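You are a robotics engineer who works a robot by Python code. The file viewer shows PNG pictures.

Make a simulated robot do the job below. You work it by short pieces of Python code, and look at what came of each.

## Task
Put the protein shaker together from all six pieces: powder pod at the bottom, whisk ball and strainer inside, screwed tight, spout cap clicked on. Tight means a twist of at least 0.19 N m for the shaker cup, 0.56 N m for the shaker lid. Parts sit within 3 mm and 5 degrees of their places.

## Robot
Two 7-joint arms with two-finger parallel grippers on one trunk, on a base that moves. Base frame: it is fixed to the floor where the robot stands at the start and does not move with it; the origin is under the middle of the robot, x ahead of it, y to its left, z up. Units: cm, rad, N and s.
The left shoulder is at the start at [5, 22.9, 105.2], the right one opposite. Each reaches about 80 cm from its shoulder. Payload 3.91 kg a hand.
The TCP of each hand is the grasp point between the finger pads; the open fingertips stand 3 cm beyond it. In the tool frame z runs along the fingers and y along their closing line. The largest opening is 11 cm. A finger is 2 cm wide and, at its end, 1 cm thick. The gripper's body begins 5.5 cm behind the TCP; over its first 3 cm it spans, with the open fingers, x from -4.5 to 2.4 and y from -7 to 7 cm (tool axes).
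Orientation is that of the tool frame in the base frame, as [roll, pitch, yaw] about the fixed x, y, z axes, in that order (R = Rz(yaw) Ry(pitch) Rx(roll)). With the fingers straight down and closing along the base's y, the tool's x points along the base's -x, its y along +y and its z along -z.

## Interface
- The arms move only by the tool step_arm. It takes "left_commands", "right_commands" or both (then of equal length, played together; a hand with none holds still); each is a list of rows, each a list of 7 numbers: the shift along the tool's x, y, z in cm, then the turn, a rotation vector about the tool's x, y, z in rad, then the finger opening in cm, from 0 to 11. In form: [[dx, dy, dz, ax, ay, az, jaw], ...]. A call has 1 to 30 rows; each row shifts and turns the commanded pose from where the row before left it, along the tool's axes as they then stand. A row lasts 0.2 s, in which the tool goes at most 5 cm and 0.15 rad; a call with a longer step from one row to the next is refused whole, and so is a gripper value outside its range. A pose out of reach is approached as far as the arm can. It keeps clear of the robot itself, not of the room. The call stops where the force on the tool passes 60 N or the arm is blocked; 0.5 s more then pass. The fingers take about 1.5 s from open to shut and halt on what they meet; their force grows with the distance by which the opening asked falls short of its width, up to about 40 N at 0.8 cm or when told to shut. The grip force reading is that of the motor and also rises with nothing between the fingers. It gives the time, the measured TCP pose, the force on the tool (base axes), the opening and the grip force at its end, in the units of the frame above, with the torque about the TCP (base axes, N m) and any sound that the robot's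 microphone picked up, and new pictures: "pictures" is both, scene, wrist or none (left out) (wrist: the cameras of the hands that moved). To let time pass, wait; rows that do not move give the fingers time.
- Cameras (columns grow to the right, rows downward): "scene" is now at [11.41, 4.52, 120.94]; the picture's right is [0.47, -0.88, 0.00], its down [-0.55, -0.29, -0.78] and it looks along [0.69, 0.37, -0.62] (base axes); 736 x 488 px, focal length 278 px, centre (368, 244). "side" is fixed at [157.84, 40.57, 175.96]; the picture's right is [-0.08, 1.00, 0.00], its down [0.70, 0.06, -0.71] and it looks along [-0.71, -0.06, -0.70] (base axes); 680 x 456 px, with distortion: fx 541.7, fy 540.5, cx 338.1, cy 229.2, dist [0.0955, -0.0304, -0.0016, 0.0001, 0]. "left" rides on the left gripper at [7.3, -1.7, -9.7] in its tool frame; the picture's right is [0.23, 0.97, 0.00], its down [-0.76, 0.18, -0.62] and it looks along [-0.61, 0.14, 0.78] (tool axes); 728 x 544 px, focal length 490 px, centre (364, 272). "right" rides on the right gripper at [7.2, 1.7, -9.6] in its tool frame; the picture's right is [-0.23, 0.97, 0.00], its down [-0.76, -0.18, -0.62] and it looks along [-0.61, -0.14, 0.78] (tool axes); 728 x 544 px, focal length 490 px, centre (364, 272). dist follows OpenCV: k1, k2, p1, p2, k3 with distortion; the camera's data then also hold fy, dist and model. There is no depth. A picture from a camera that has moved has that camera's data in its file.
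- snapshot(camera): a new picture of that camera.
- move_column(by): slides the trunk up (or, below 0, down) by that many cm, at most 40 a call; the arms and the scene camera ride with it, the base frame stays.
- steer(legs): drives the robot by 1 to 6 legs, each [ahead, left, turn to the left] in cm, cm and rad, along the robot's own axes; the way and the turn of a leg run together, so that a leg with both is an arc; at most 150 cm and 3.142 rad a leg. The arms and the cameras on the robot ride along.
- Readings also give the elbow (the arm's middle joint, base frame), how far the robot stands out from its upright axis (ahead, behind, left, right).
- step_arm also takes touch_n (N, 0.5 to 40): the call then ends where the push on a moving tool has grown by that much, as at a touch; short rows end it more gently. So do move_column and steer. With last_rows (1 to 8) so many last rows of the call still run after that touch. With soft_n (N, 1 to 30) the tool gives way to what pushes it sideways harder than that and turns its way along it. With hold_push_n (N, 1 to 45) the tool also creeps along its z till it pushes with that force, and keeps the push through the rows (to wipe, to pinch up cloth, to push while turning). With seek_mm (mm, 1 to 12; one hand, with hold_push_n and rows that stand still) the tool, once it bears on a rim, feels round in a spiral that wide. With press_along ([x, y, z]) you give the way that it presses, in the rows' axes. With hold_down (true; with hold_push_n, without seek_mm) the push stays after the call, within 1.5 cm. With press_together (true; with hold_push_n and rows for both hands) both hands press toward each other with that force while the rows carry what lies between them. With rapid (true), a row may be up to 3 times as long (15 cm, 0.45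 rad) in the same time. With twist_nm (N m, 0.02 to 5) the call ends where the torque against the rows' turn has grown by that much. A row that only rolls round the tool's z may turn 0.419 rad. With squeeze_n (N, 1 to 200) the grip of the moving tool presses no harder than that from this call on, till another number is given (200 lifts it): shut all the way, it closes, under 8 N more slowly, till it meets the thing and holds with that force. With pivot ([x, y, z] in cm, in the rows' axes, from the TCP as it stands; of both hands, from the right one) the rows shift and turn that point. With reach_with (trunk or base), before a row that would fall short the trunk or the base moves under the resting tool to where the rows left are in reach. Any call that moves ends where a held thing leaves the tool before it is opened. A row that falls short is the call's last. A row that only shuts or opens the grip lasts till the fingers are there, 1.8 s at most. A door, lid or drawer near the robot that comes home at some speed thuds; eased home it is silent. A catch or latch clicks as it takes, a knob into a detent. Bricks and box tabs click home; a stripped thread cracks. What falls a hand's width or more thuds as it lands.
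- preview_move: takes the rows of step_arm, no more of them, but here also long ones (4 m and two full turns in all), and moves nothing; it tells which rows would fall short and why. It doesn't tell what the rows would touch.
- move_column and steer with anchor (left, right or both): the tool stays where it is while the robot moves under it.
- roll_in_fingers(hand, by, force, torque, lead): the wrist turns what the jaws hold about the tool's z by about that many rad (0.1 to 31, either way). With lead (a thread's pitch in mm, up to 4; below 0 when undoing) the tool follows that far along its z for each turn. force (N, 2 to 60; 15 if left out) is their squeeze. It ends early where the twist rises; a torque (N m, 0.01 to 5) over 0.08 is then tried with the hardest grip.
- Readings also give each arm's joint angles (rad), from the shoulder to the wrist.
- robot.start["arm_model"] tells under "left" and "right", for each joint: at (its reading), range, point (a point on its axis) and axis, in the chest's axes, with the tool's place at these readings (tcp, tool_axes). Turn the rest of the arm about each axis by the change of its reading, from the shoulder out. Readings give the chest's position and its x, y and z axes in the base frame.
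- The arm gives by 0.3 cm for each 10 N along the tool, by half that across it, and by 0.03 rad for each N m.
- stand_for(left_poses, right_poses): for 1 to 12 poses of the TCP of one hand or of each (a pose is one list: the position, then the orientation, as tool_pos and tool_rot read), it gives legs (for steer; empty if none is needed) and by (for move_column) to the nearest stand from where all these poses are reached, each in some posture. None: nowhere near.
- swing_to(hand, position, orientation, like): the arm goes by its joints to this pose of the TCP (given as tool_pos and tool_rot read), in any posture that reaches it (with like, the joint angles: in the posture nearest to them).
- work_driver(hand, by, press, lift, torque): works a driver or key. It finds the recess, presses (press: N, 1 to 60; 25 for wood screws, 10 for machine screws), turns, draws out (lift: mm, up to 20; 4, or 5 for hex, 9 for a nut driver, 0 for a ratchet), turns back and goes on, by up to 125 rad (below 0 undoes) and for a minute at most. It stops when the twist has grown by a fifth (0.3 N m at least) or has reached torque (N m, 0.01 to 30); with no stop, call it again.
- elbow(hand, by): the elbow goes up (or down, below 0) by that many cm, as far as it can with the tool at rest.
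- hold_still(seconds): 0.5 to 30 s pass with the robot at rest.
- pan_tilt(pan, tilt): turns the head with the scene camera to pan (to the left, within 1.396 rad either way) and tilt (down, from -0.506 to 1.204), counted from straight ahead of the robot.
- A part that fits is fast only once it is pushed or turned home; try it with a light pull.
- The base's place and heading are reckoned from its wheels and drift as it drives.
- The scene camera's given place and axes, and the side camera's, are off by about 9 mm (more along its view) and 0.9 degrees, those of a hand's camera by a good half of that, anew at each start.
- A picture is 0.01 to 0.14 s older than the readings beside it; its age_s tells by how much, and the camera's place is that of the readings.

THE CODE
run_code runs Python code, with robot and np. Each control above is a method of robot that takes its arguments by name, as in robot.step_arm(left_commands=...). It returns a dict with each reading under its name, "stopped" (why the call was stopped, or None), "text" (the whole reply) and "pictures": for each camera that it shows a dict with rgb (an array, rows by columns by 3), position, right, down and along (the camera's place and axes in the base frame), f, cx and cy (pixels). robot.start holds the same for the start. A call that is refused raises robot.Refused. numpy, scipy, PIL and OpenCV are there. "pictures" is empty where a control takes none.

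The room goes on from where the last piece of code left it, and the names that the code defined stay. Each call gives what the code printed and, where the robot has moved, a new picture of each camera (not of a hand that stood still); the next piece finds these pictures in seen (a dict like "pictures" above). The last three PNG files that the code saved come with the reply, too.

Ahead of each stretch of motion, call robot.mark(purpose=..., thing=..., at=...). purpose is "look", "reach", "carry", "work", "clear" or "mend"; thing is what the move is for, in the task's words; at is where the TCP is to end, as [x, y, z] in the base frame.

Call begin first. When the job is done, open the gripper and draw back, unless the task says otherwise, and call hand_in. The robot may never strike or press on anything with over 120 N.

Request:
begin()

```text
The code runs in /workdir/runs/start0.
clock: 0.0
left_tool_pos: [37.91, 29.65, 105.5]
left_tool_rot: [3.141, 0.0, -3.139]
left_contact_force: [0.7, -0.5, 0.2]
left_wrist_torque: [0.0, 0.0, 0.03]
left_gripper_width: 11.0
left_gripper_force: 0.1
left_joint angles: [-0.346, 2.224, 0.668, 1.901, -0.922, 1.571, -2.48]
left_elbow: [13.13, 46.97, 123.57]
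right_tool_pos: [29.07, -34.13, 104.37]
right_tool_rot: [3.141, 0.003, 3.138]
right_contact_force: [0.4, -0.3, 0.1]
right_wrist_torque: [0.02, -0.01, 0.01]
right_gripper_width: 10.99
right_gripper_force: 0.1
right_joint angles: [0.209, 2.044, 0.227, 2.169, -0.934, 1.646, -2.512]
right_elbow: [4.04, -50.27, 119.5]
trunk travel left (down, up): [-27.2, 23.1]
robot x, y, heading: [0.16, 0.15, -0.002]
stands out: [42.6, 29.5, 54.2, 57.7]
chest position: [-0.12, -0.01, 105.18]
chest axes: [[1.0, 0.0, 0.0], [0.0, 1.0, 0.0], [0.0, 0.0, 1.0]]
head pan, tilt: [0.489, 0.672]
at 0 s; pictures: scene, right, left, side
```

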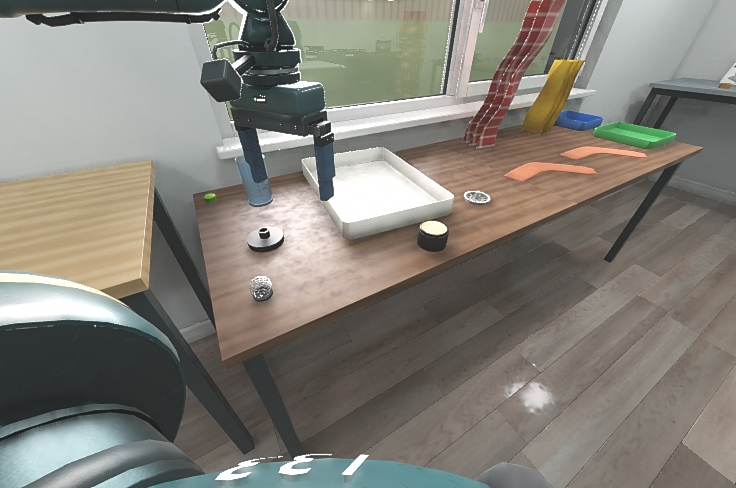

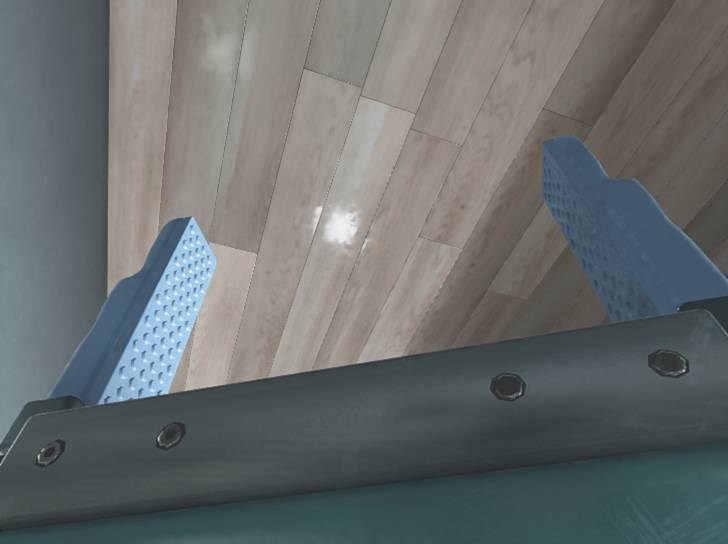

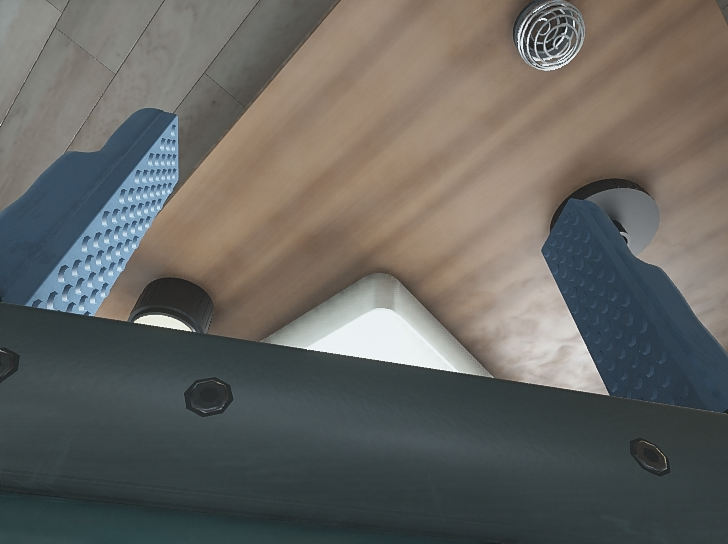

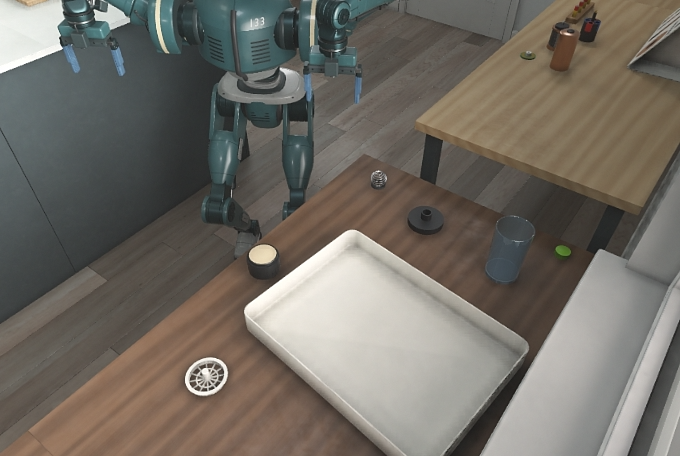

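```python
import numpy as np, cv2, json
from PIL import Image
S=robot.start
print(S.keys())
for k,p in S['pictures'].items():
    print(k,{kk:(vv if kk!='rgb' else vv.shape) for kk,vv in p.items()})
print(S['arm_model'])
def crop(p,box,s,name):
    im=Image.fromarray(p['rgb'] if isinstance(p,dict) else p).crop(box)
    im=im.resize((im.width*s,im.height*s),Image.BICUBIC); im.save(name); return im
crop(S['pictures']['side'],(340,140,620,300),5,'a.png')
crop(S['pictures']['side'],(160,220,330,410),6,'b.png')
crop(S['pictures']['scene'],(180,130,520,320),4,'c.png')
```

```text
dict_keys(['stopped', 'text', 'clock', 'left_tool_pos', 'left_tool_rot', 'left_contact_force', 'left_wrist_torque', 'left_gripper_width', 'left_gripper_force', 'left_joint angles', 'left_elbow', 'right_tool_pos', 'right_tool_rot', 'right_contact_force', 'right_wrist_torque', 'right_gripper_width', 'right_gripper_force', 'right_joint angles', 'right_elbow', 'trunk travel left (down, up)', 'robot x, y, heading', 'stands out', 'chest position', 'chest axes', 'head pan, tilt', 'pictures', 'arm_model'])
scene {'position': array([ 11.41,   4.52, 120.94]), 'right': array([ 0.47  , -0.8826,  0.    ]), 'down': array([-0.5489, -0.2923, -0.7831]), 'along': array([ 0.6912,  0.3681, -0.6219]), 'f': 277.5, 'cx': 368.0, 'cy': 244.0, 'age_s': 0.038, 'rgb': (488, 736, 3)}
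right {'position': array([ 21.83, -32.48, 114.06]), 'right': array([0.2291, 0.9734, 0.0041]), 'down': array([ 0.7611, -0.1818,  0.6227]), 'along': array([ 0.6069, -0.1395, -0.7825]), 'f': 489.6, 'cx': 364.0, 'cy': 272.0, 'age_s': 0.033, 'rgb': (544, 728, 3)}
left {'position': array([ 30.42,  27.98, 115.27]), 'right': array([-2.279e-01,  9.736e-01,  6.000e-04]), 'down': array([0.7604, 0.1777, 0.6246]), 'along': array([ 0.6081,  0.1428, -0.781 ]), 'f': 489.6, 'cx': 364.0, 'cy': 272.0, 'age_s': 0.043, 'rgb': (544, 728, 3)}
side {'position': array([157.84,  40.57, 175.96]), 'right': array([-0.0841,  0.9965,  0.    ]), 'down': array([ 0.702 ,  0.0592, -0.7097]), 'along': array([-0.7072, -0.0597, -0.7045]), 'f': 541.7, 'cx': 338.1, 'cy': 229.2, 'fy': 540.5, 'dist': array([ 0.0955, -0.0304, -0.0016,  0.0001,  0.    ]), 'model': 'radial', 'age_s': 0.1, 'rgb': (456, 680, 3)}
{'left': {'at': [-0.34558, 2.22425, 0.66829, 1.90049, -0.92136, 1.57149, -2.48011], 'range': [[-1.15192, 2.96706], [-0.40143, 2.56563], [-2.56563, 2.56563], [0.03491, 2.51327], [-2.86234, 2.86234], [-2.00713, 2.00713], [-3.00197, 3.00197]], 'point': [[5.0, 16.46, 0.0], [5.0, 22.9, 0.0], [6.92, 30.28, 5.32], [13.19, 46.76, 18.13], [21.75, 42.13, 19.35], [37.86, 29.61, 19.37], [37.86, 29.61, 13.87]], 'axis': [[0.0, -1.0, 0.0], [0.9409, 0.0, -0.3388], [-0.2059, -0.794, -0.572], [0.3719, 0.4772, -0.7963], [-0.7897, 0.6135, -0.0012], [0.6135, 0.7897, 0.0002], [-0.0005, 0.0001, 1.0]], 'slides': [False, False, False, False, False, False, False], 'tcp': [37.87, 29.61, 0.37], 'tool_axes': [[-1.0, -0.0009, -0.0005], [-0.0009, 1.0, -0.0001], [0.0005, -0.0001, -1.0]]}, 'right': {'at': [0.20874, 2.04378, 0.22707, 2.16962, -0.93375, 1.64637, -2.51101], 'range': [[-1.15192, 2.96706], [-0.40143, 2.56563], [-2.56563, 2.56563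], [0.03491, 2.51327], [-2.86234, 2.86234], [-2.00713, 2.00713], [-3.00197, 3.00197]], 'point': [[5.0, -16.46, 0.0], [5.0, -22.9, 0.0], [4.12, -31.18, 4.14], [3.9, -50.29, 14.61], [12.51, -46.02, 16.54], [28.96, -34.05, 18.12], [28.96, -34.04, 12.62]], 'axis': [[0.0, -1.0, 0.0], [-0.9783, 0.0, -0.2072], [-0.0944, -0.8902, 0.4457], [-0.3999, 0.4439, 0.8019], [0.8062, 0.5865, 0.0774], [-0.5883, 0.8086, 0.0008], [0.001, 0.0017, -1.0]], 'slides': [False, False, False, False, False, False, False], 'tcp': [28.98, -34.02, -0.88], 'tool_axes': [[-1.0, 0.0016, -0.001], [0.0016, 1.0, 0.0017], [0.001, 0.0017, -1.0]]}}
at 0 s; pictures: a.png, b.png, c.png
```

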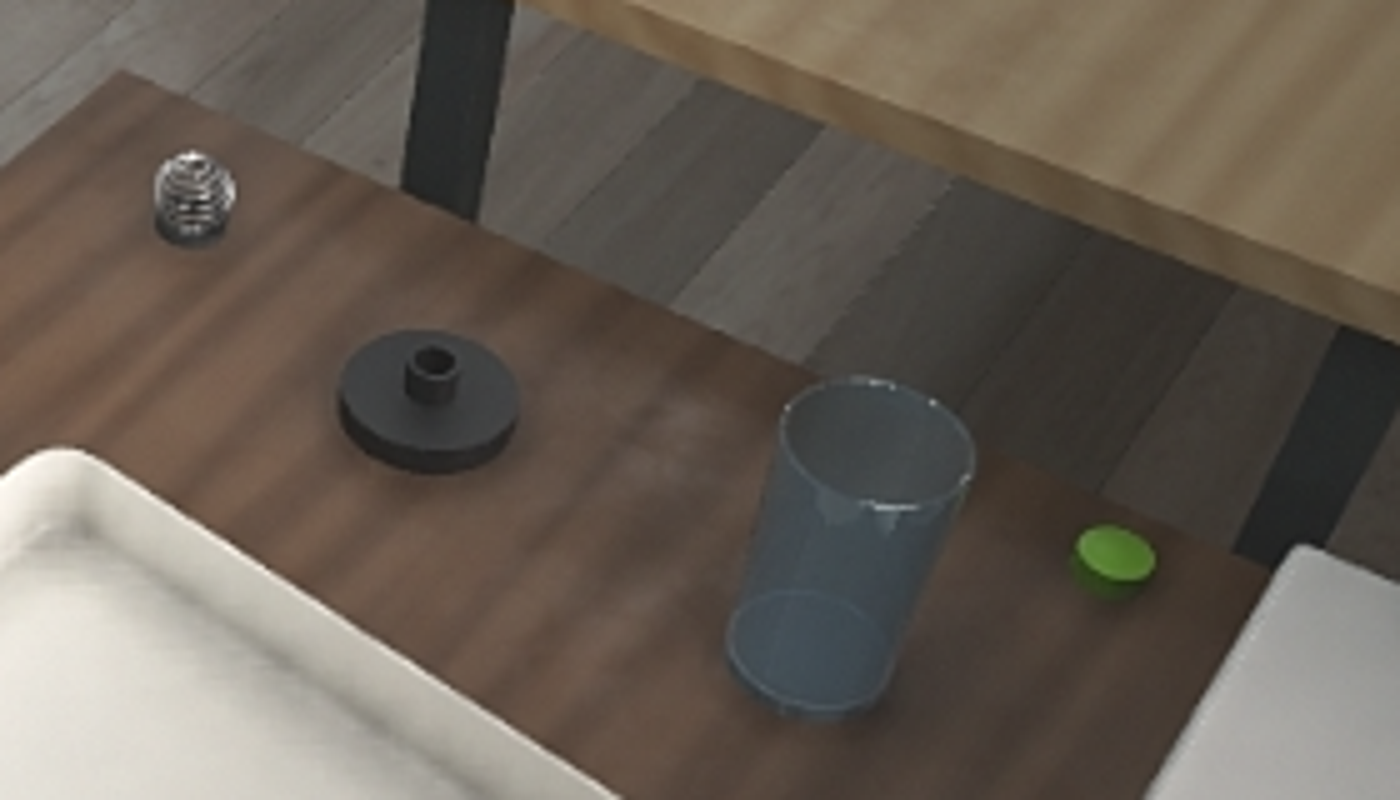

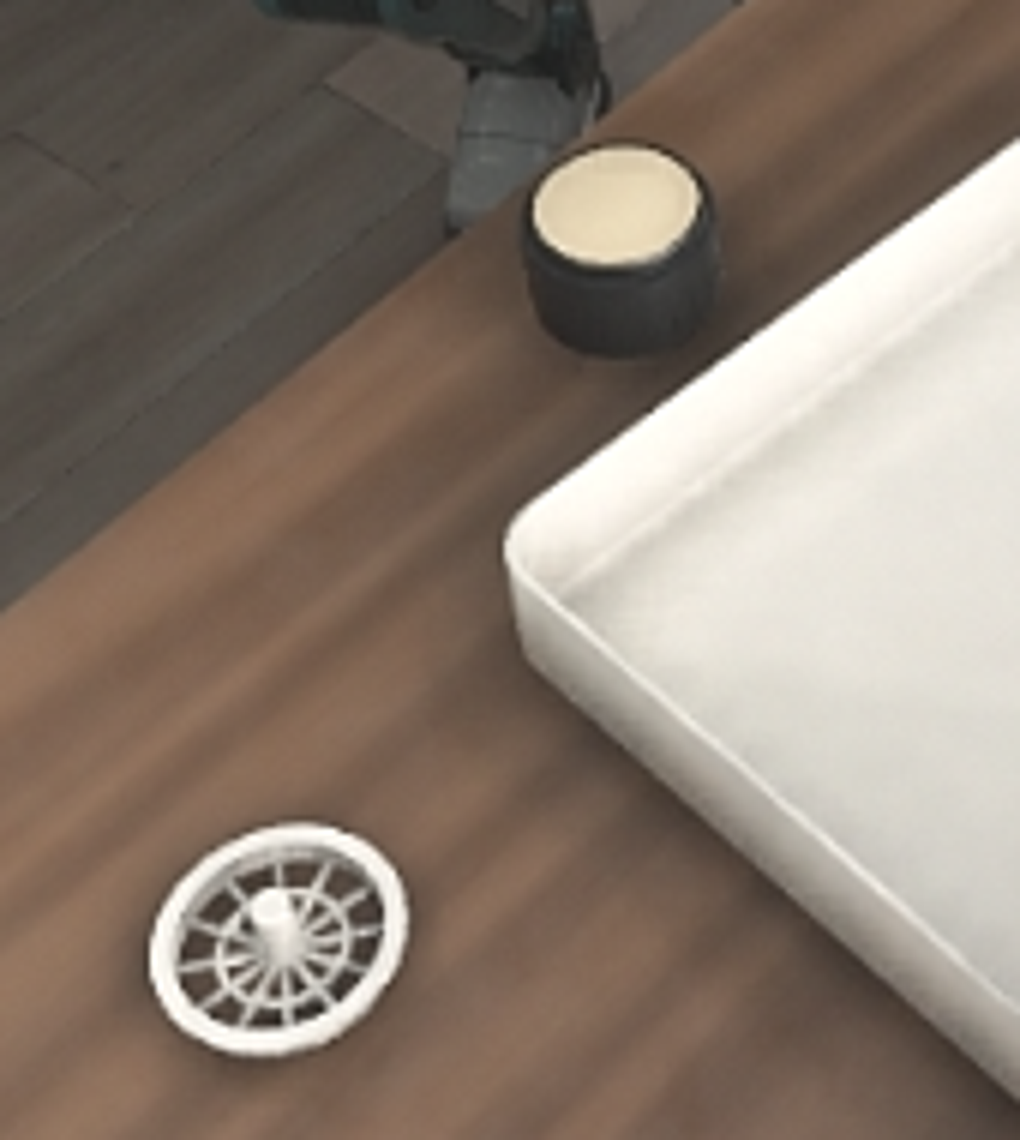

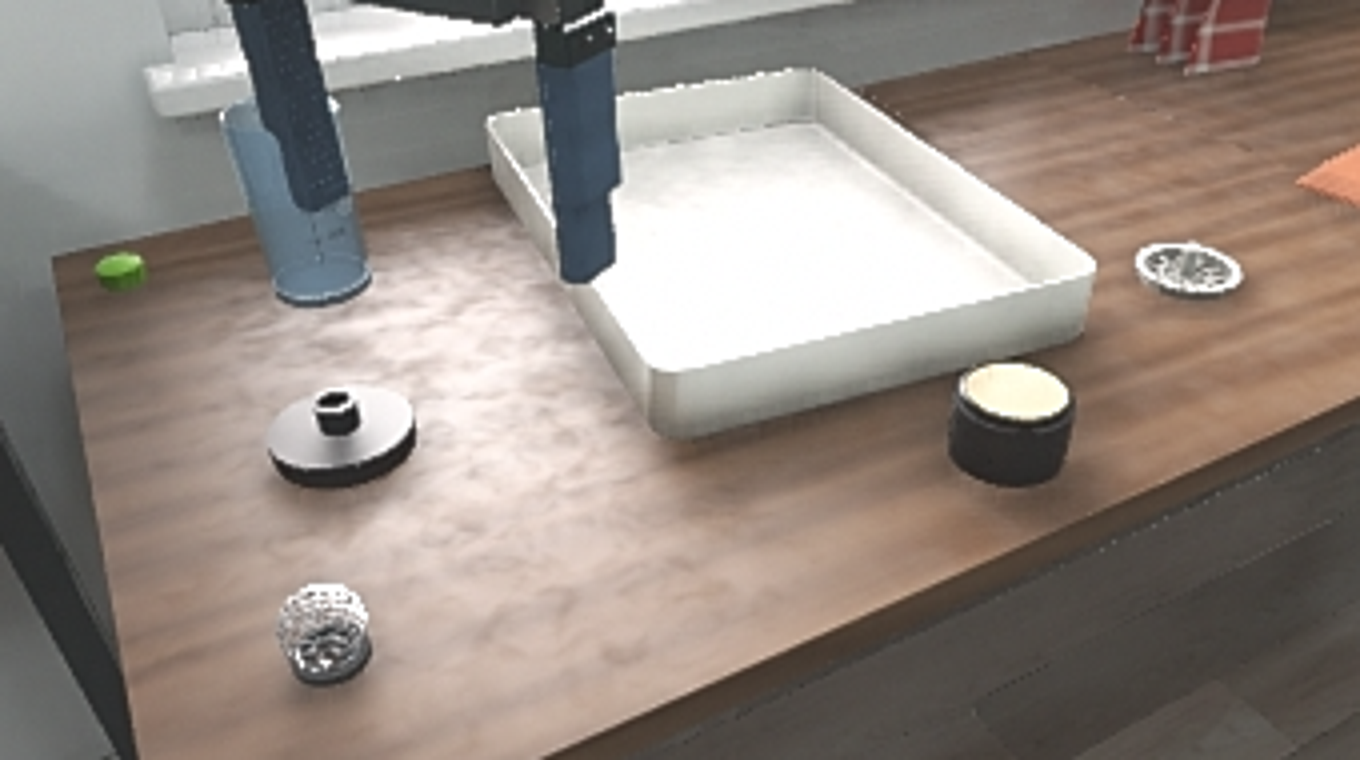

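```python
from scipy.spatial.transform import Rotation as Rot
from scipy.optimize import least_squares
np.set_printoptions(precision=3,suppress=True,linewidth=160)
def ray(p,u,v):
    fy=p.get('fy',p['f'])
    if p.get('dist') is not None:
        K=np.array([[p['f'],0,p['cx']],[0,fy,p['cy']],[0,0,1]])
        x,y=cv2.undistortPoints(np.array([[[u,v]]],float),K,np.array(p['dist'],float))[0,0]
    else:
        x,y=(u-p['cx'])/p['f'],(v-p['cy'])/fy
    d=np.array(p['right'])*x+np.array(p['down'])*y+np.array(p['along'])
    return np.array(p['position'],float),d/np.linalg.norm(d)
def proj(p,X):
    X=np.atleast_2d(X)-np.array(p['position'])
    x=X@np.array(p['right']);y=X@np.array(p['down']);z=X@np.array(p['along'])
    x=x/z;y=y/z
    if p.get('dist') is not None:
        k1,k2,p1,p2,k3=p['dist'];r2=x*x+y*y;g=1+k1*r2+k2*r2**2+k3*r2**3
        x,y=x*g+2*p1*x*y+p2*(r2+2*x*x),y*g+p1*(r2+2*y*y)+2*p2*x*y
    return np.c_[p['cx']+p['f']*x,p['cy']+p.get('fy',p['f'])*y]
def onz(p,u,v,z):
    o,d=ray(p,u,v);return o+d*(z-o[2])/d[2]
def tri(*obs):
    A=np.zeros((3,3));b=np.zeros(3);rs=[ray(*o) for o in obs]
    for o,d in rs:
        M=np.eye(3)-np.outer(d,d);A+=M;b+=M@o
    X=np.linalg.solve(A,b)
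    return X,[round(float(np.linalg.norm(np.cross(X-o,d))),2) for o,d in rs]
P0=S['pictures'];sc,sd,lf=P0['scene'],P0['side'],P0['left']
def A(x,y):return (340+x/5-.5,140+y/5-.5)
def B(x,y):return (160+x/6-.5,220+y/6-.5)
def C(x,y):return (180+x/4-.5,130+y/4-.5)
print('ball',tri((sd,*A(195,190)),(sc,*C(323,628)),(lf,551,34)))
print('spout top',tri((sd,*A(433,360)),(sc,*C(335,401))))
print('cap top',tri((sd,*A(1117,553)),(sc,*C(119,264))))
print('cup bot',tri((sd,*A(810,650)),(sc,*C(321,280))))
print('pod top',tri((sd,*B(617,205)),(sc,*C(1015,390))))
print('strainer',tri((sd,*B(280,938)),(sc,*C(1189,268))))
print('table corner',tri((sd,*A(122,68)),(sc,222,360)))
print('tray corner',tri((sd,*A(65,448)),(sc,*C(662,372))))
print('tray corner2',tri((sd,*B(506,550)),(sc,*C(1096,268))))
crop(lf,(480,0,700,280),4,'a.png')
crop(lf,(100,250,260,350),6,'b.png')
```

```text
ball (array([36.076, 42.682, 77.423]), [0.97, 0.68, 0.44])
spout top (array([50.767, 55.501, 78.605]), [0.82, 0.82])
cap top (array([59.341, 89.066, 75.875]), [0.69, 0.69])
cup bot (array([66.372, 73.624, 74.969]), [0.76, 0.76])
pod top (array([71.222, 16.147, 80.08 ]), [1.13, 1.13])
strainer (array([101.956,  10.059,  75.736]), [1.24, 1.24])
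table corner (array([21.992, 37.781, 75.164]), [0.86, 0.86])
tray corner (array([61.259, 36.833, 80.649]), [0.87, 0.87])
tray corner2 (array([88.785, 15.505, 80.614]), [1.17, 1.17])
at 0 s; pictures: a.png, b.png
```

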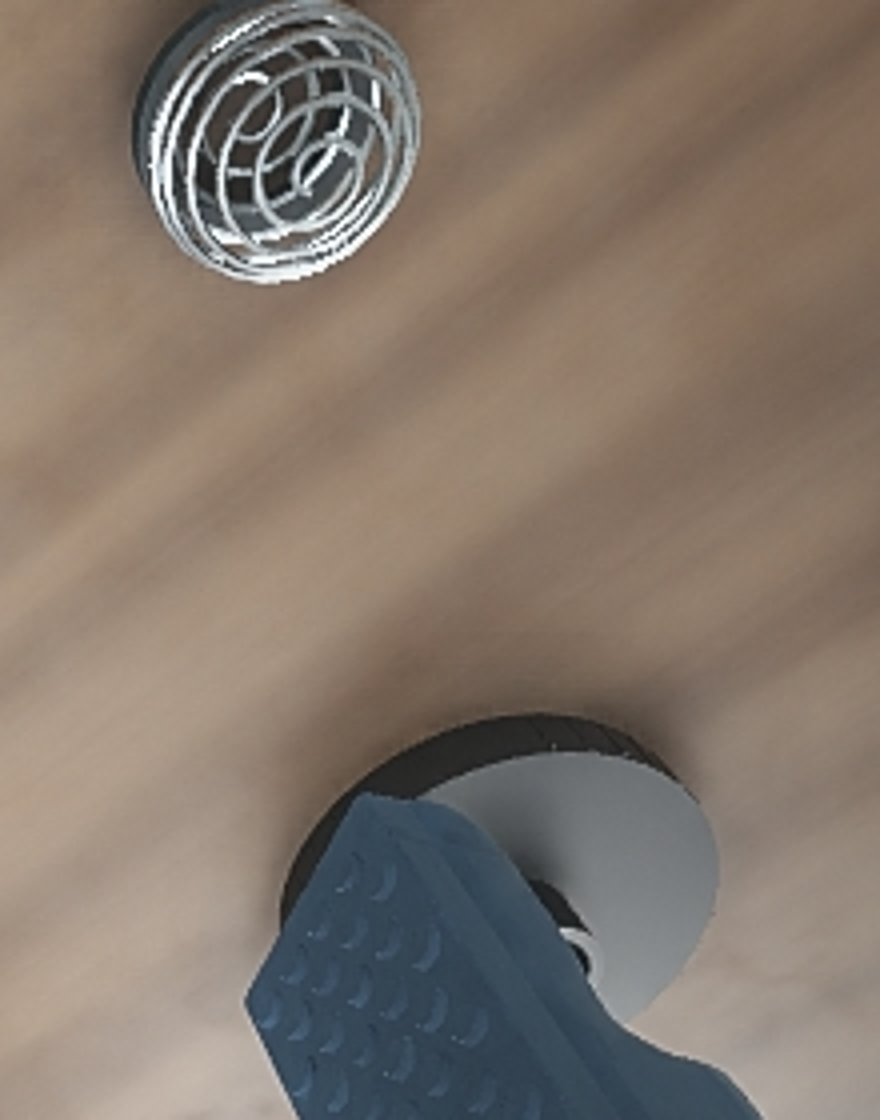

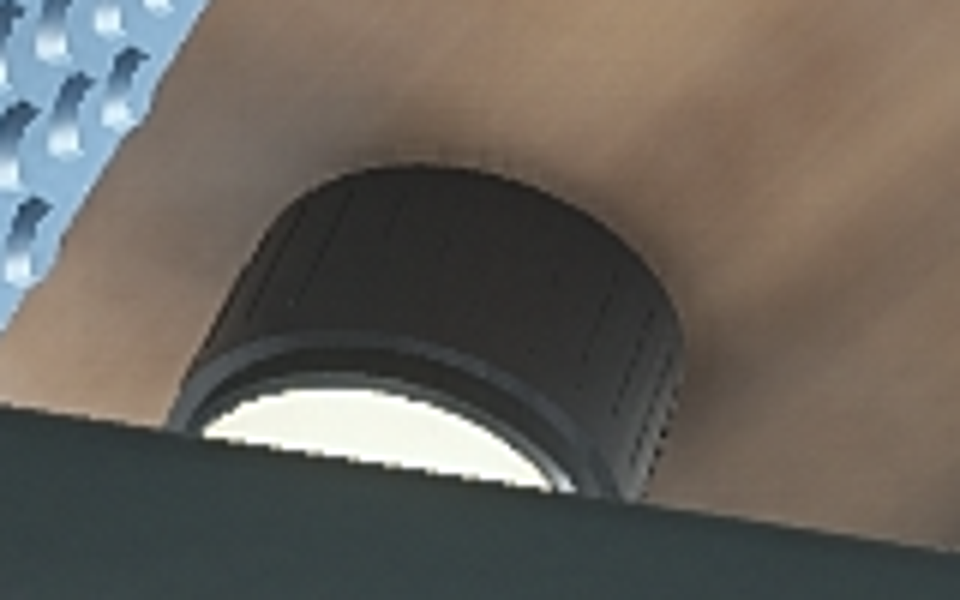

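```python
def topview(p,z,x0,x1,y0,y1,res):
    xs=np.arange(x1,x0,-res);ys=np.arange(y1,y0,-res)
    X,Y=np.meshgrid(xs,ys,indexing='ij')
    Pn=np.c_[X.ravel(),Y.ravel(),np.full(X.size,z)]
    uv=proj(p,Pn).astype(np.float32)
    rel=(Pn-p['position']);zz=rel@p['along']
    bad=(zz<=1)|(np.linalg.norm(rel,axis=1)>2.2*zz)
    uv[bad]=-1
    im=cv2.remap(p['rgb'],uv[:,0].reshape(X.shape),uv[:,1].reshape(X.shape),cv2.INTER_CUBIC)
    for x in range(int(np.ceil(x0/20))*20,int(x1),20):
        r=int((x1-x)/res);cv2.line(im,(0,r),(im.shape[1],r),(255,255,0),1);cv2.putText(im,f'x{x}',(2,r-2),0,.45,(255,0,0),1)
    for y in range(int(np.ceil(y0/20))*20,int(y1),20):
        c=int((y1-y)/res);cv2.line(im,(c,0),(c,im.shape[0]),(255,255,0),1);cv2.putText(im,f'y{y}',(c+2,12),0,.45,(255,0,0),1)
    return im
Image.fromarray(topview(sd,74.8,-80,140,-60,140,.2)).save('a.png')
Image.fromarray(topview(sc,74.8,-40,180,-80,140,.2)).save('b.png')
crop(sc,(180,0,360,210),5,'c.png')
print('other table corner',tri((sd,416,122),(sc,149,279)),tri((sd,642,207),(sc,153,160)))
print('sill corner',tri((sd,600,249),(sc,216,147)))
for uv in [(364,153),(245,250),(0,451),(592,252)]: print(onz(sd,*uv,74.8))
for uv in [(222,360),(703,148),(193,194),(450,261)]: print(onz(sc,*uv,74.8))
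for uv in [(340,0),(97,315)]: print(onz(lf,*uv,74.8))
```

```text
other table corner (array([23.109, 51.867, 87.473]), [0.24, 0.24]) (array([ 54.751, 104.344,  86.989]), [0.28, 0.28])
sill corner (array([69.536, 91.688, 87.998]), [1.21, 1.21])
[22.357 37.141 74.8  ]
[65.798  9.021 74.8  ]
[118.909 -24.581  74.8  ]
[59.096 95.845 74.8  ]
[21.835 39.044 74.8  ]
[201.822 -73.863  74.8  ]
[58.788 98.312 74.8  ]
[66.269 10.677 74.8  ]
[37.482 27.849 74.8  ]
[74.94   7.227 74.8  ]
at 0 s; pictures: a.png, b.png, c.png
```

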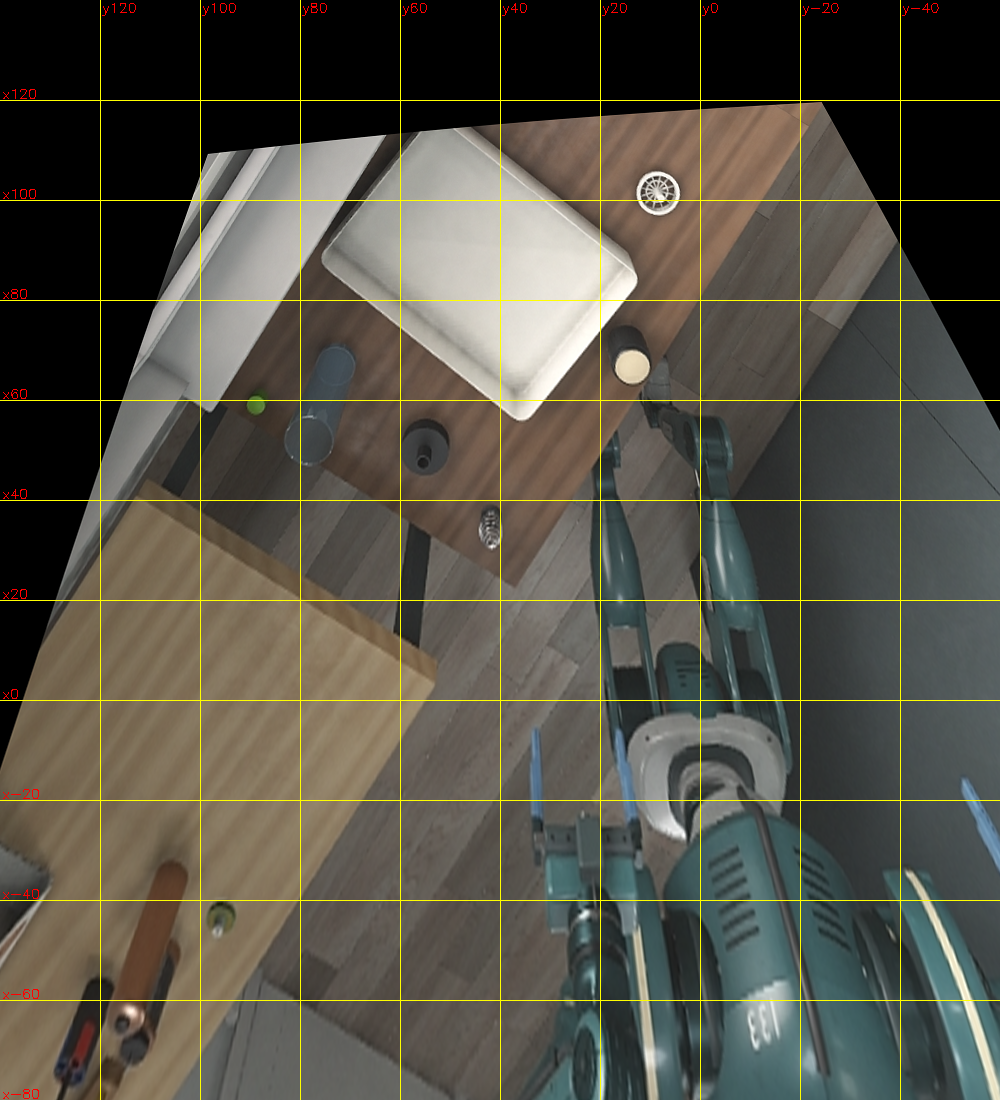

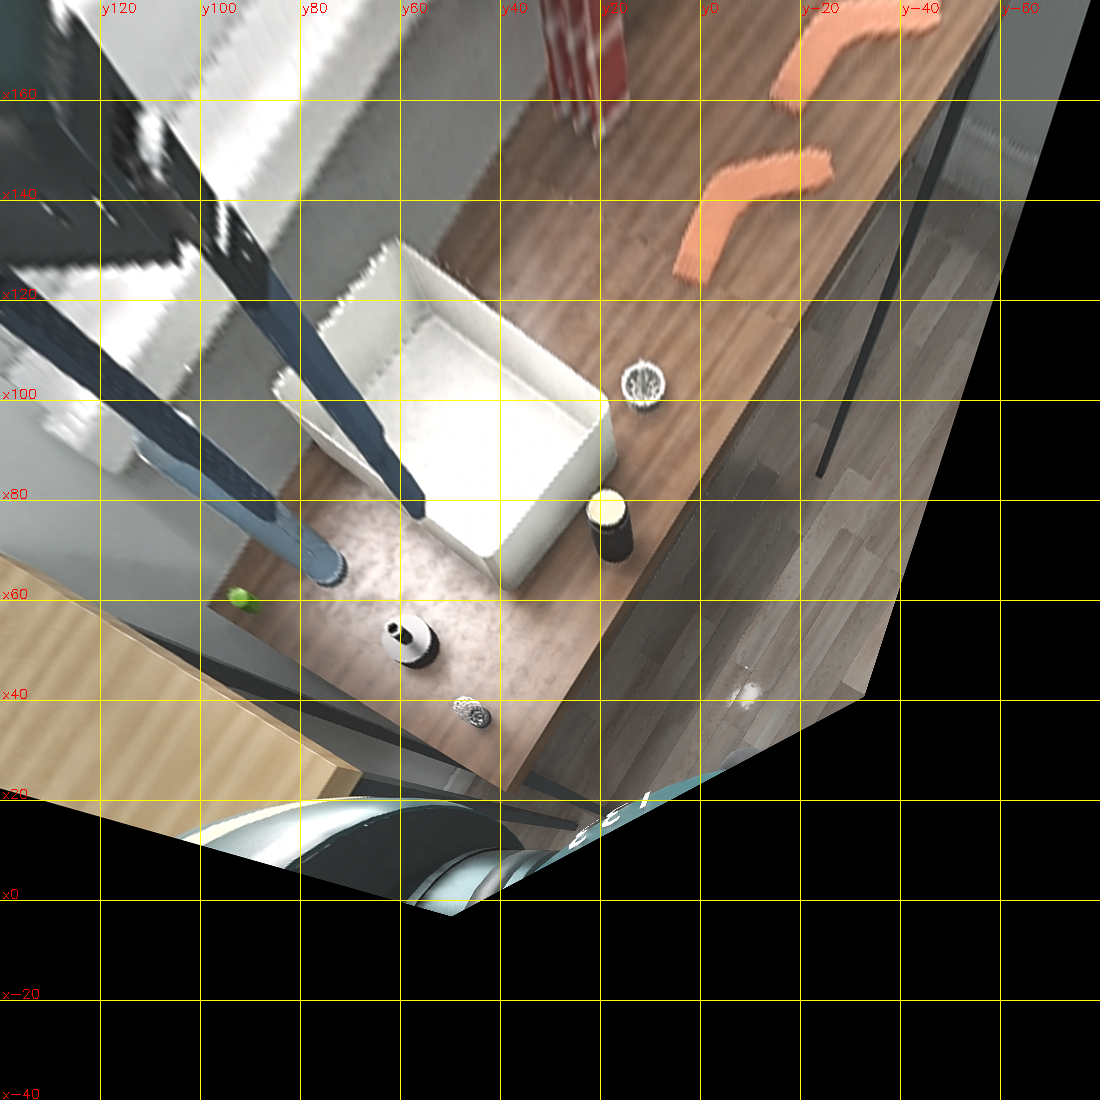

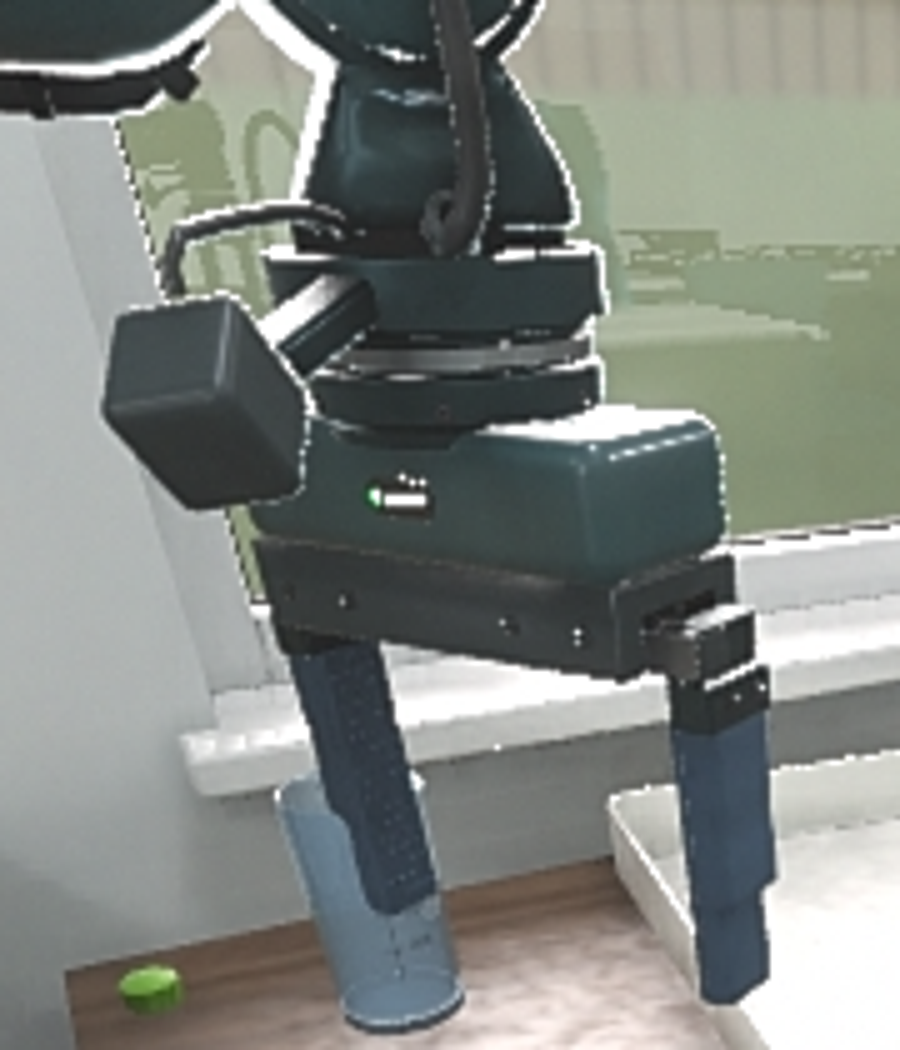

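```python
im=sd['rgb'].copy()
box=(130,0,390,280);s=4
im=np.array(Image.fromarray(im).crop(box).resize((260*s,280*s),Image.BICUBIC))
def dp(im,p,X,box,s,col,r=3):
    for u,v in proj(p,X): cv2.circle(im,(int((u+.5-box[0])*s),int((v+.5-box[1])*s)),r,col,-1)
dp(im,sd,[[0,0,z] for z in range(0,111,10)],box,s,(255,0,0))
dp(im,sd,[[x,y,0] for x in (-20,-10,0,10,20,30) for y in (-20,-10,0,10,20)],box,s,(255,255,0),2)
dp(im,sd,[[5,22.9,105.2],[5,-22.9,105.2],[37.9,29.65+5.5,102.5],[37.9,29.65-5.5,102.5]],box,s,(0,255,0))
Image.fromarray(im).save('a.png')
AM=S['arm_model']
def fk(side,q):
    m=AM[side];R=np.eye(3);t=np.zeros(3);pts=[]
    for i in range(7):
        a=np.array(m['axis'][i]);a=a/np.linalg.norm(a);p=np.array(m['point'][i])
        pts.append(R@p+t)
        Ri=cv2.Rodrigues(a*(q[i]-m['at'][i]))[0]
        t=R@(p-Ri@p)+t;R=R@Ri
    return R@np.array(m['tcp'])+t,R@np.array(m['tool_axes']).T,np.array(pts)
for side in ('left','right'):
    p=np.array(AM[side]['point']);print(np.linalg.norm(p[3]-p[1]),np.linalg.norm(p[5]-p[3]))
    for e in (0.035,0.3,0.6,0.8,1.0,2.5):
        q=list(AM[side]['at']);q[3]=e;_,_,pp=fk(side,q);print(e,np.linalg.norm(pp[5]-pp[1]))
    print(fk(side,[0]*7))
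print([m for m in dir(robot) if not m.startswith('_')])
```

```text
31.065617650386415 30.071065827469436
0.035 61.06672443581228
0.3 60.917831180195236
0.6 59.46173107203222
0.8 57.74607154198428
1.0 55.45362490519106
2.5 23.04380979216184
(array([  5.002,  22.911, -80.006]), array([[-1.,  0.,  0.],
       [ 0.,  1., -0.],
       [-0., -0., -1.]]), array([[  5.   ,  16.46 ,   0.   ],
       [  5.   ,  22.9  ,   0.   ],
       [  5.004,  22.904,  -9.298],
       [  6.993,  22.908, -31.002],
       [  4.992,  22.905, -40.603],
       [  4.995,  22.909, -61.006],
       [  4.998,  22.91 , -66.506]]))
31.062424245380463 30.067612143301307
0.035 61.05952022984626
0.3 60.912204094089034
0.6 59.45800711048579
0.8 57.7436656281549
1.0 55.45256116046761
2.5 23.052231746359467
(array([  5.011, -22.909, -79.999]), array([[-1., -0.,  0.],
       [-0.,  1., -0.],
       [-0., -0., -1.]]), array([[  5.   , -16.46 ,   0.   ],
       [  5.   , -22.9  ,   0.   ],
       [  4.997, -22.896,  -9.299],
       [  7.002, -22.898, -30.998],
       [  4.998, -22.898, -40.593],
       [  4.998, -22.902, -60.999],
       [  5.003, -22.906, -66.499]]))
['Refused', 'start']
at 0 s; pictures: a.png
```

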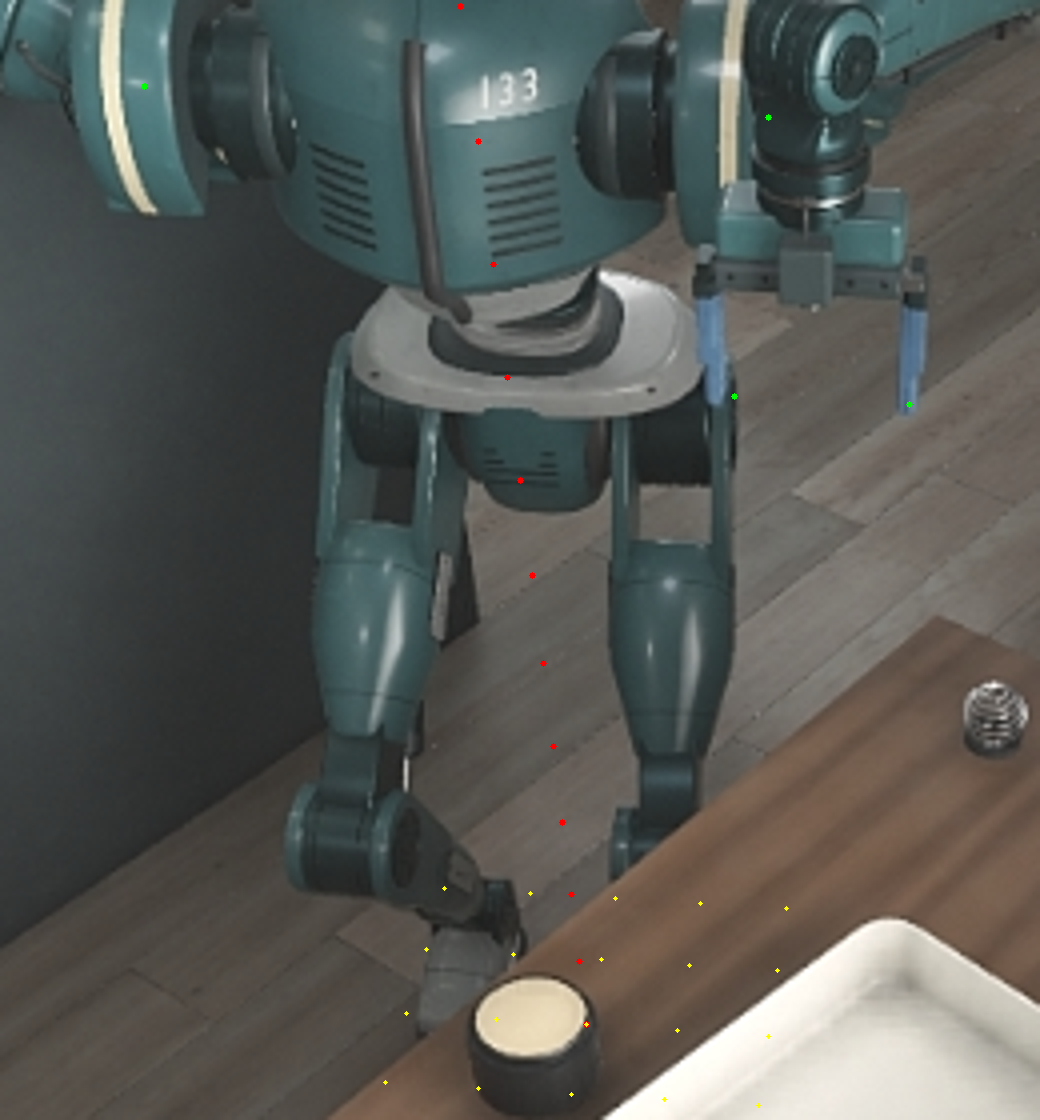

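```python
T0=np.array([22.1,38.0]);ta=np.radians(-32.2)
eu=np.array([np.cos(ta),np.sin(ta)]);ev=np.array([-np.sin(ta),np.cos(ta)])
def touv(p):d=np.array(p[:2])-T0;return np.array([d@eu,d@ev])
def fromuv(u,v):return T0+u*eu+v*ev
OBJ=dict(ball=[36.1,42.7,77.4],lid=[50.8,55.5,76],cap=[59.3,89.1,75.5],cup=[66.4,73.6,75],pod=[71.2,16.1,77],strainer=[102,10.1,76])
for k,v in OBJ.items():print(k,touv(v))
print('counter',touv(onz(sd,0,312,0)),touv(onz(sd,243,160,0)))
for name,uv,y in [('knee',(217,210),-13),('thigh top',(224,135),-12),('thigh mid',(224,160),-12),('hip',(226,100),-12),('pelvis front',(262,102),0),('pelvis back',(262,64),0)]:
    o,d=ray(sd,*uv);print(name,o+d*(y-o[1])/d[1])
def Rdown(yaw):  # fingers down; yaw 0: tool x along -x
    return Rot.from_euler('z',yaw).as_matrix()@np.diag([-1.,1,-1])
def rpy(R):return Rot.from_matrix(R).as_euler('xyz')
def pose(p,R):return [float(a) for a in list(p)+list(rpy(R))]
for L,Rr in [([pose([66.4,73.6,88],Rdown(.8))],None),([pose([59.3,89.1,78],Rdown(.8))],None),([pose([66.4,73.6,88],Rdown(.8)),pose([71.2,16.1,95],Rdown(0))],[pose([102,10,79],Rdown(.5))])]:
    try:
        r=robot.stand_for(left_poses=L,right_poses=Rr) if Rr else robot.stand_for(left_poses=L)
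        print(r)
    except Exception as e:print(e)
# circle sizes
def fitcirc(p,pts,z):
    X=np.array([onz(p,*q,z)[:2] for q in pts])
    r=least_squares(lambda c:np.linalg.norm(X-c[:2],axis=1)-c[2],[*X.mean(0),3]);return r.x
for z in (87,88,89,90):print('cup top',z,fitcirc(sd,[A(780,425),A(865,378),A(976,465),A(895,508),A(935,403),A(815,483)],z))
print('cup bottom',fitcirc(sd,[A(726,640),A(800,592),A(892,665),A(820,708)],75.6))
print('lid',fitcirc(sd,[A(340,392),A(425,330),A(520,392),A(435,451)],76.5))
print('cap',fitcirc(sd,[A(1078,550),A(1112,526),A(1156,558),A(1120,581)],76.2))
print('pod',fitcirc(sd,[B(522,235),B(722,215),B(615,285)],79.3),fitcirc(sd,[B(530,212),B(705,200),B(615,268),B(622,140)],80.1))
print('strainer',fitcirc(sd,[B(150,960),B(410,915),B(300,822),B(258,1057)],75.7))
```

```text
ball [ 9.342 11.437]
lid [14.96  30.102]
cap [ 4.248 63.063]
cup [18.516 53.731]
pod [53.218  7.633]
strainer [82.478 18.968]
counter [  87.756 -109.447] [ -39.232 -103.393]
knee [ 23.062 -13.     47.565]
thigh top [  4.648 -12.     66.06 ]
thigh mid [  9.425 -12.     58.914]
hip [ -4.075 -12.     74.463]
pelvis front [-6.255  0.    73.07 ]
pelvis back [-12.591   0.     83.928]
{'stopped': None, 'text': 'legs: [[37.5, 0.0, 0.0]]\nby: 0.0', 'legs': [[37.5, 0.0, 0.0]], 'by': 0.0, 'pictures': {}}
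{'stopped': None, 'text': 'legs: None\nby: None', 'legs': None, 'by': None, 'pictures': {}}
{'stopped': None, 'text': 'legs: None\nby: None', 'legs': None, 'by': None, 'pictures': {}}
cup top 87 [64.702 73.737  4.3  ]
cup top 88 [65.749 73.364  4.251]
cup top 89 [66.796 72.992  4.203]
cup top 90 [67.843 72.619  4.155]
cup bottom [67.578 72.676  3.809]
lid [51.582 54.882  4.721]
cap [60.43  88.258  1.861]
pod [70.939 15.053  4.072] [71.343 15.053  3.48 ]
strainer [101.929   8.784   4.375]
at 0 s; pictures: scene, side
```

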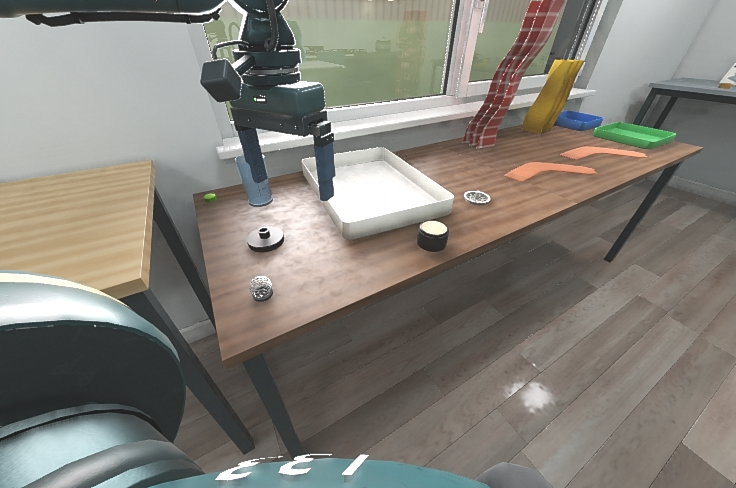

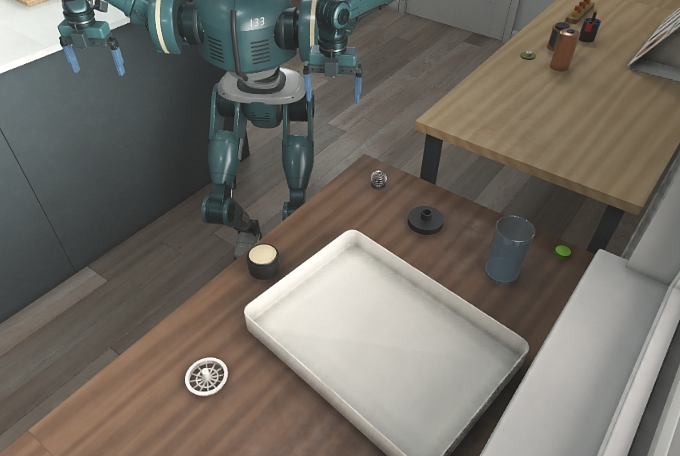

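```python
def Rz(a):return Rot.from_euler('z',a).as_matrix()
def Ry(a):return Rot.from_euler('y',a).as_matrix()
def Rtilt(yaw,tilt,flip=False): # fingers lean by tilt toward heading yaw; flip: camera on the far/upper side
    R=Rz(yaw)@Ry(-tilt)@np.diag([-1.,1,-1])
    return R@Rz(np.pi) if flip else R
import time
for tilt in (0.2,0.35,0.5,0.65,0.8):
    t=time.time()
    r=robot.stand_for(left_poses=[pose([59.3,89.1,78],Rtilt(1.15,tilt))])
    print(tilt,r['legs'],r['by'],time.time()-t)
    r=robot.stand_for(left_poses=[pose([59.3,89.1,78],Rtilt(1.15,tilt)),pose([66.4,73.6,88],Rdown(.8))],right_poses=[pose([102,10,79],Rtilt(.6,.3))])
    print('  all',r['legs'],r['by'])
```

```text
0.2 [[-15.0, 52.5, 0.0], [0.0, 0.0, -1.047]] -10.0 0.5510156154632568
  all None None
0.35 [[-7.5, 37.5, 0.0], [0.0, 0.0, -0.524]] -10.0 0.5785784721374512
  all None None
0.5 [[-7.5, 37.5, 0.0], [0.0, 0.0, -0.524]] -10.0 0.5774595737457275
  all None None
0.65 [[-7.5, 37.5, 0.0], [0.0, 0.0, -0.524]] -10.0 0.6350560188293457
  all [[45.0, 0.0, 0.0]] -20.0
0.8 [[-7.5, 37.5, 0.0], [0.0, 0.0, -0.524]] -10.0 0.6316835880279541
  all [[45.0, 0.0, 0.0]] -20.0
at 0 s; pictures: scene, side
```

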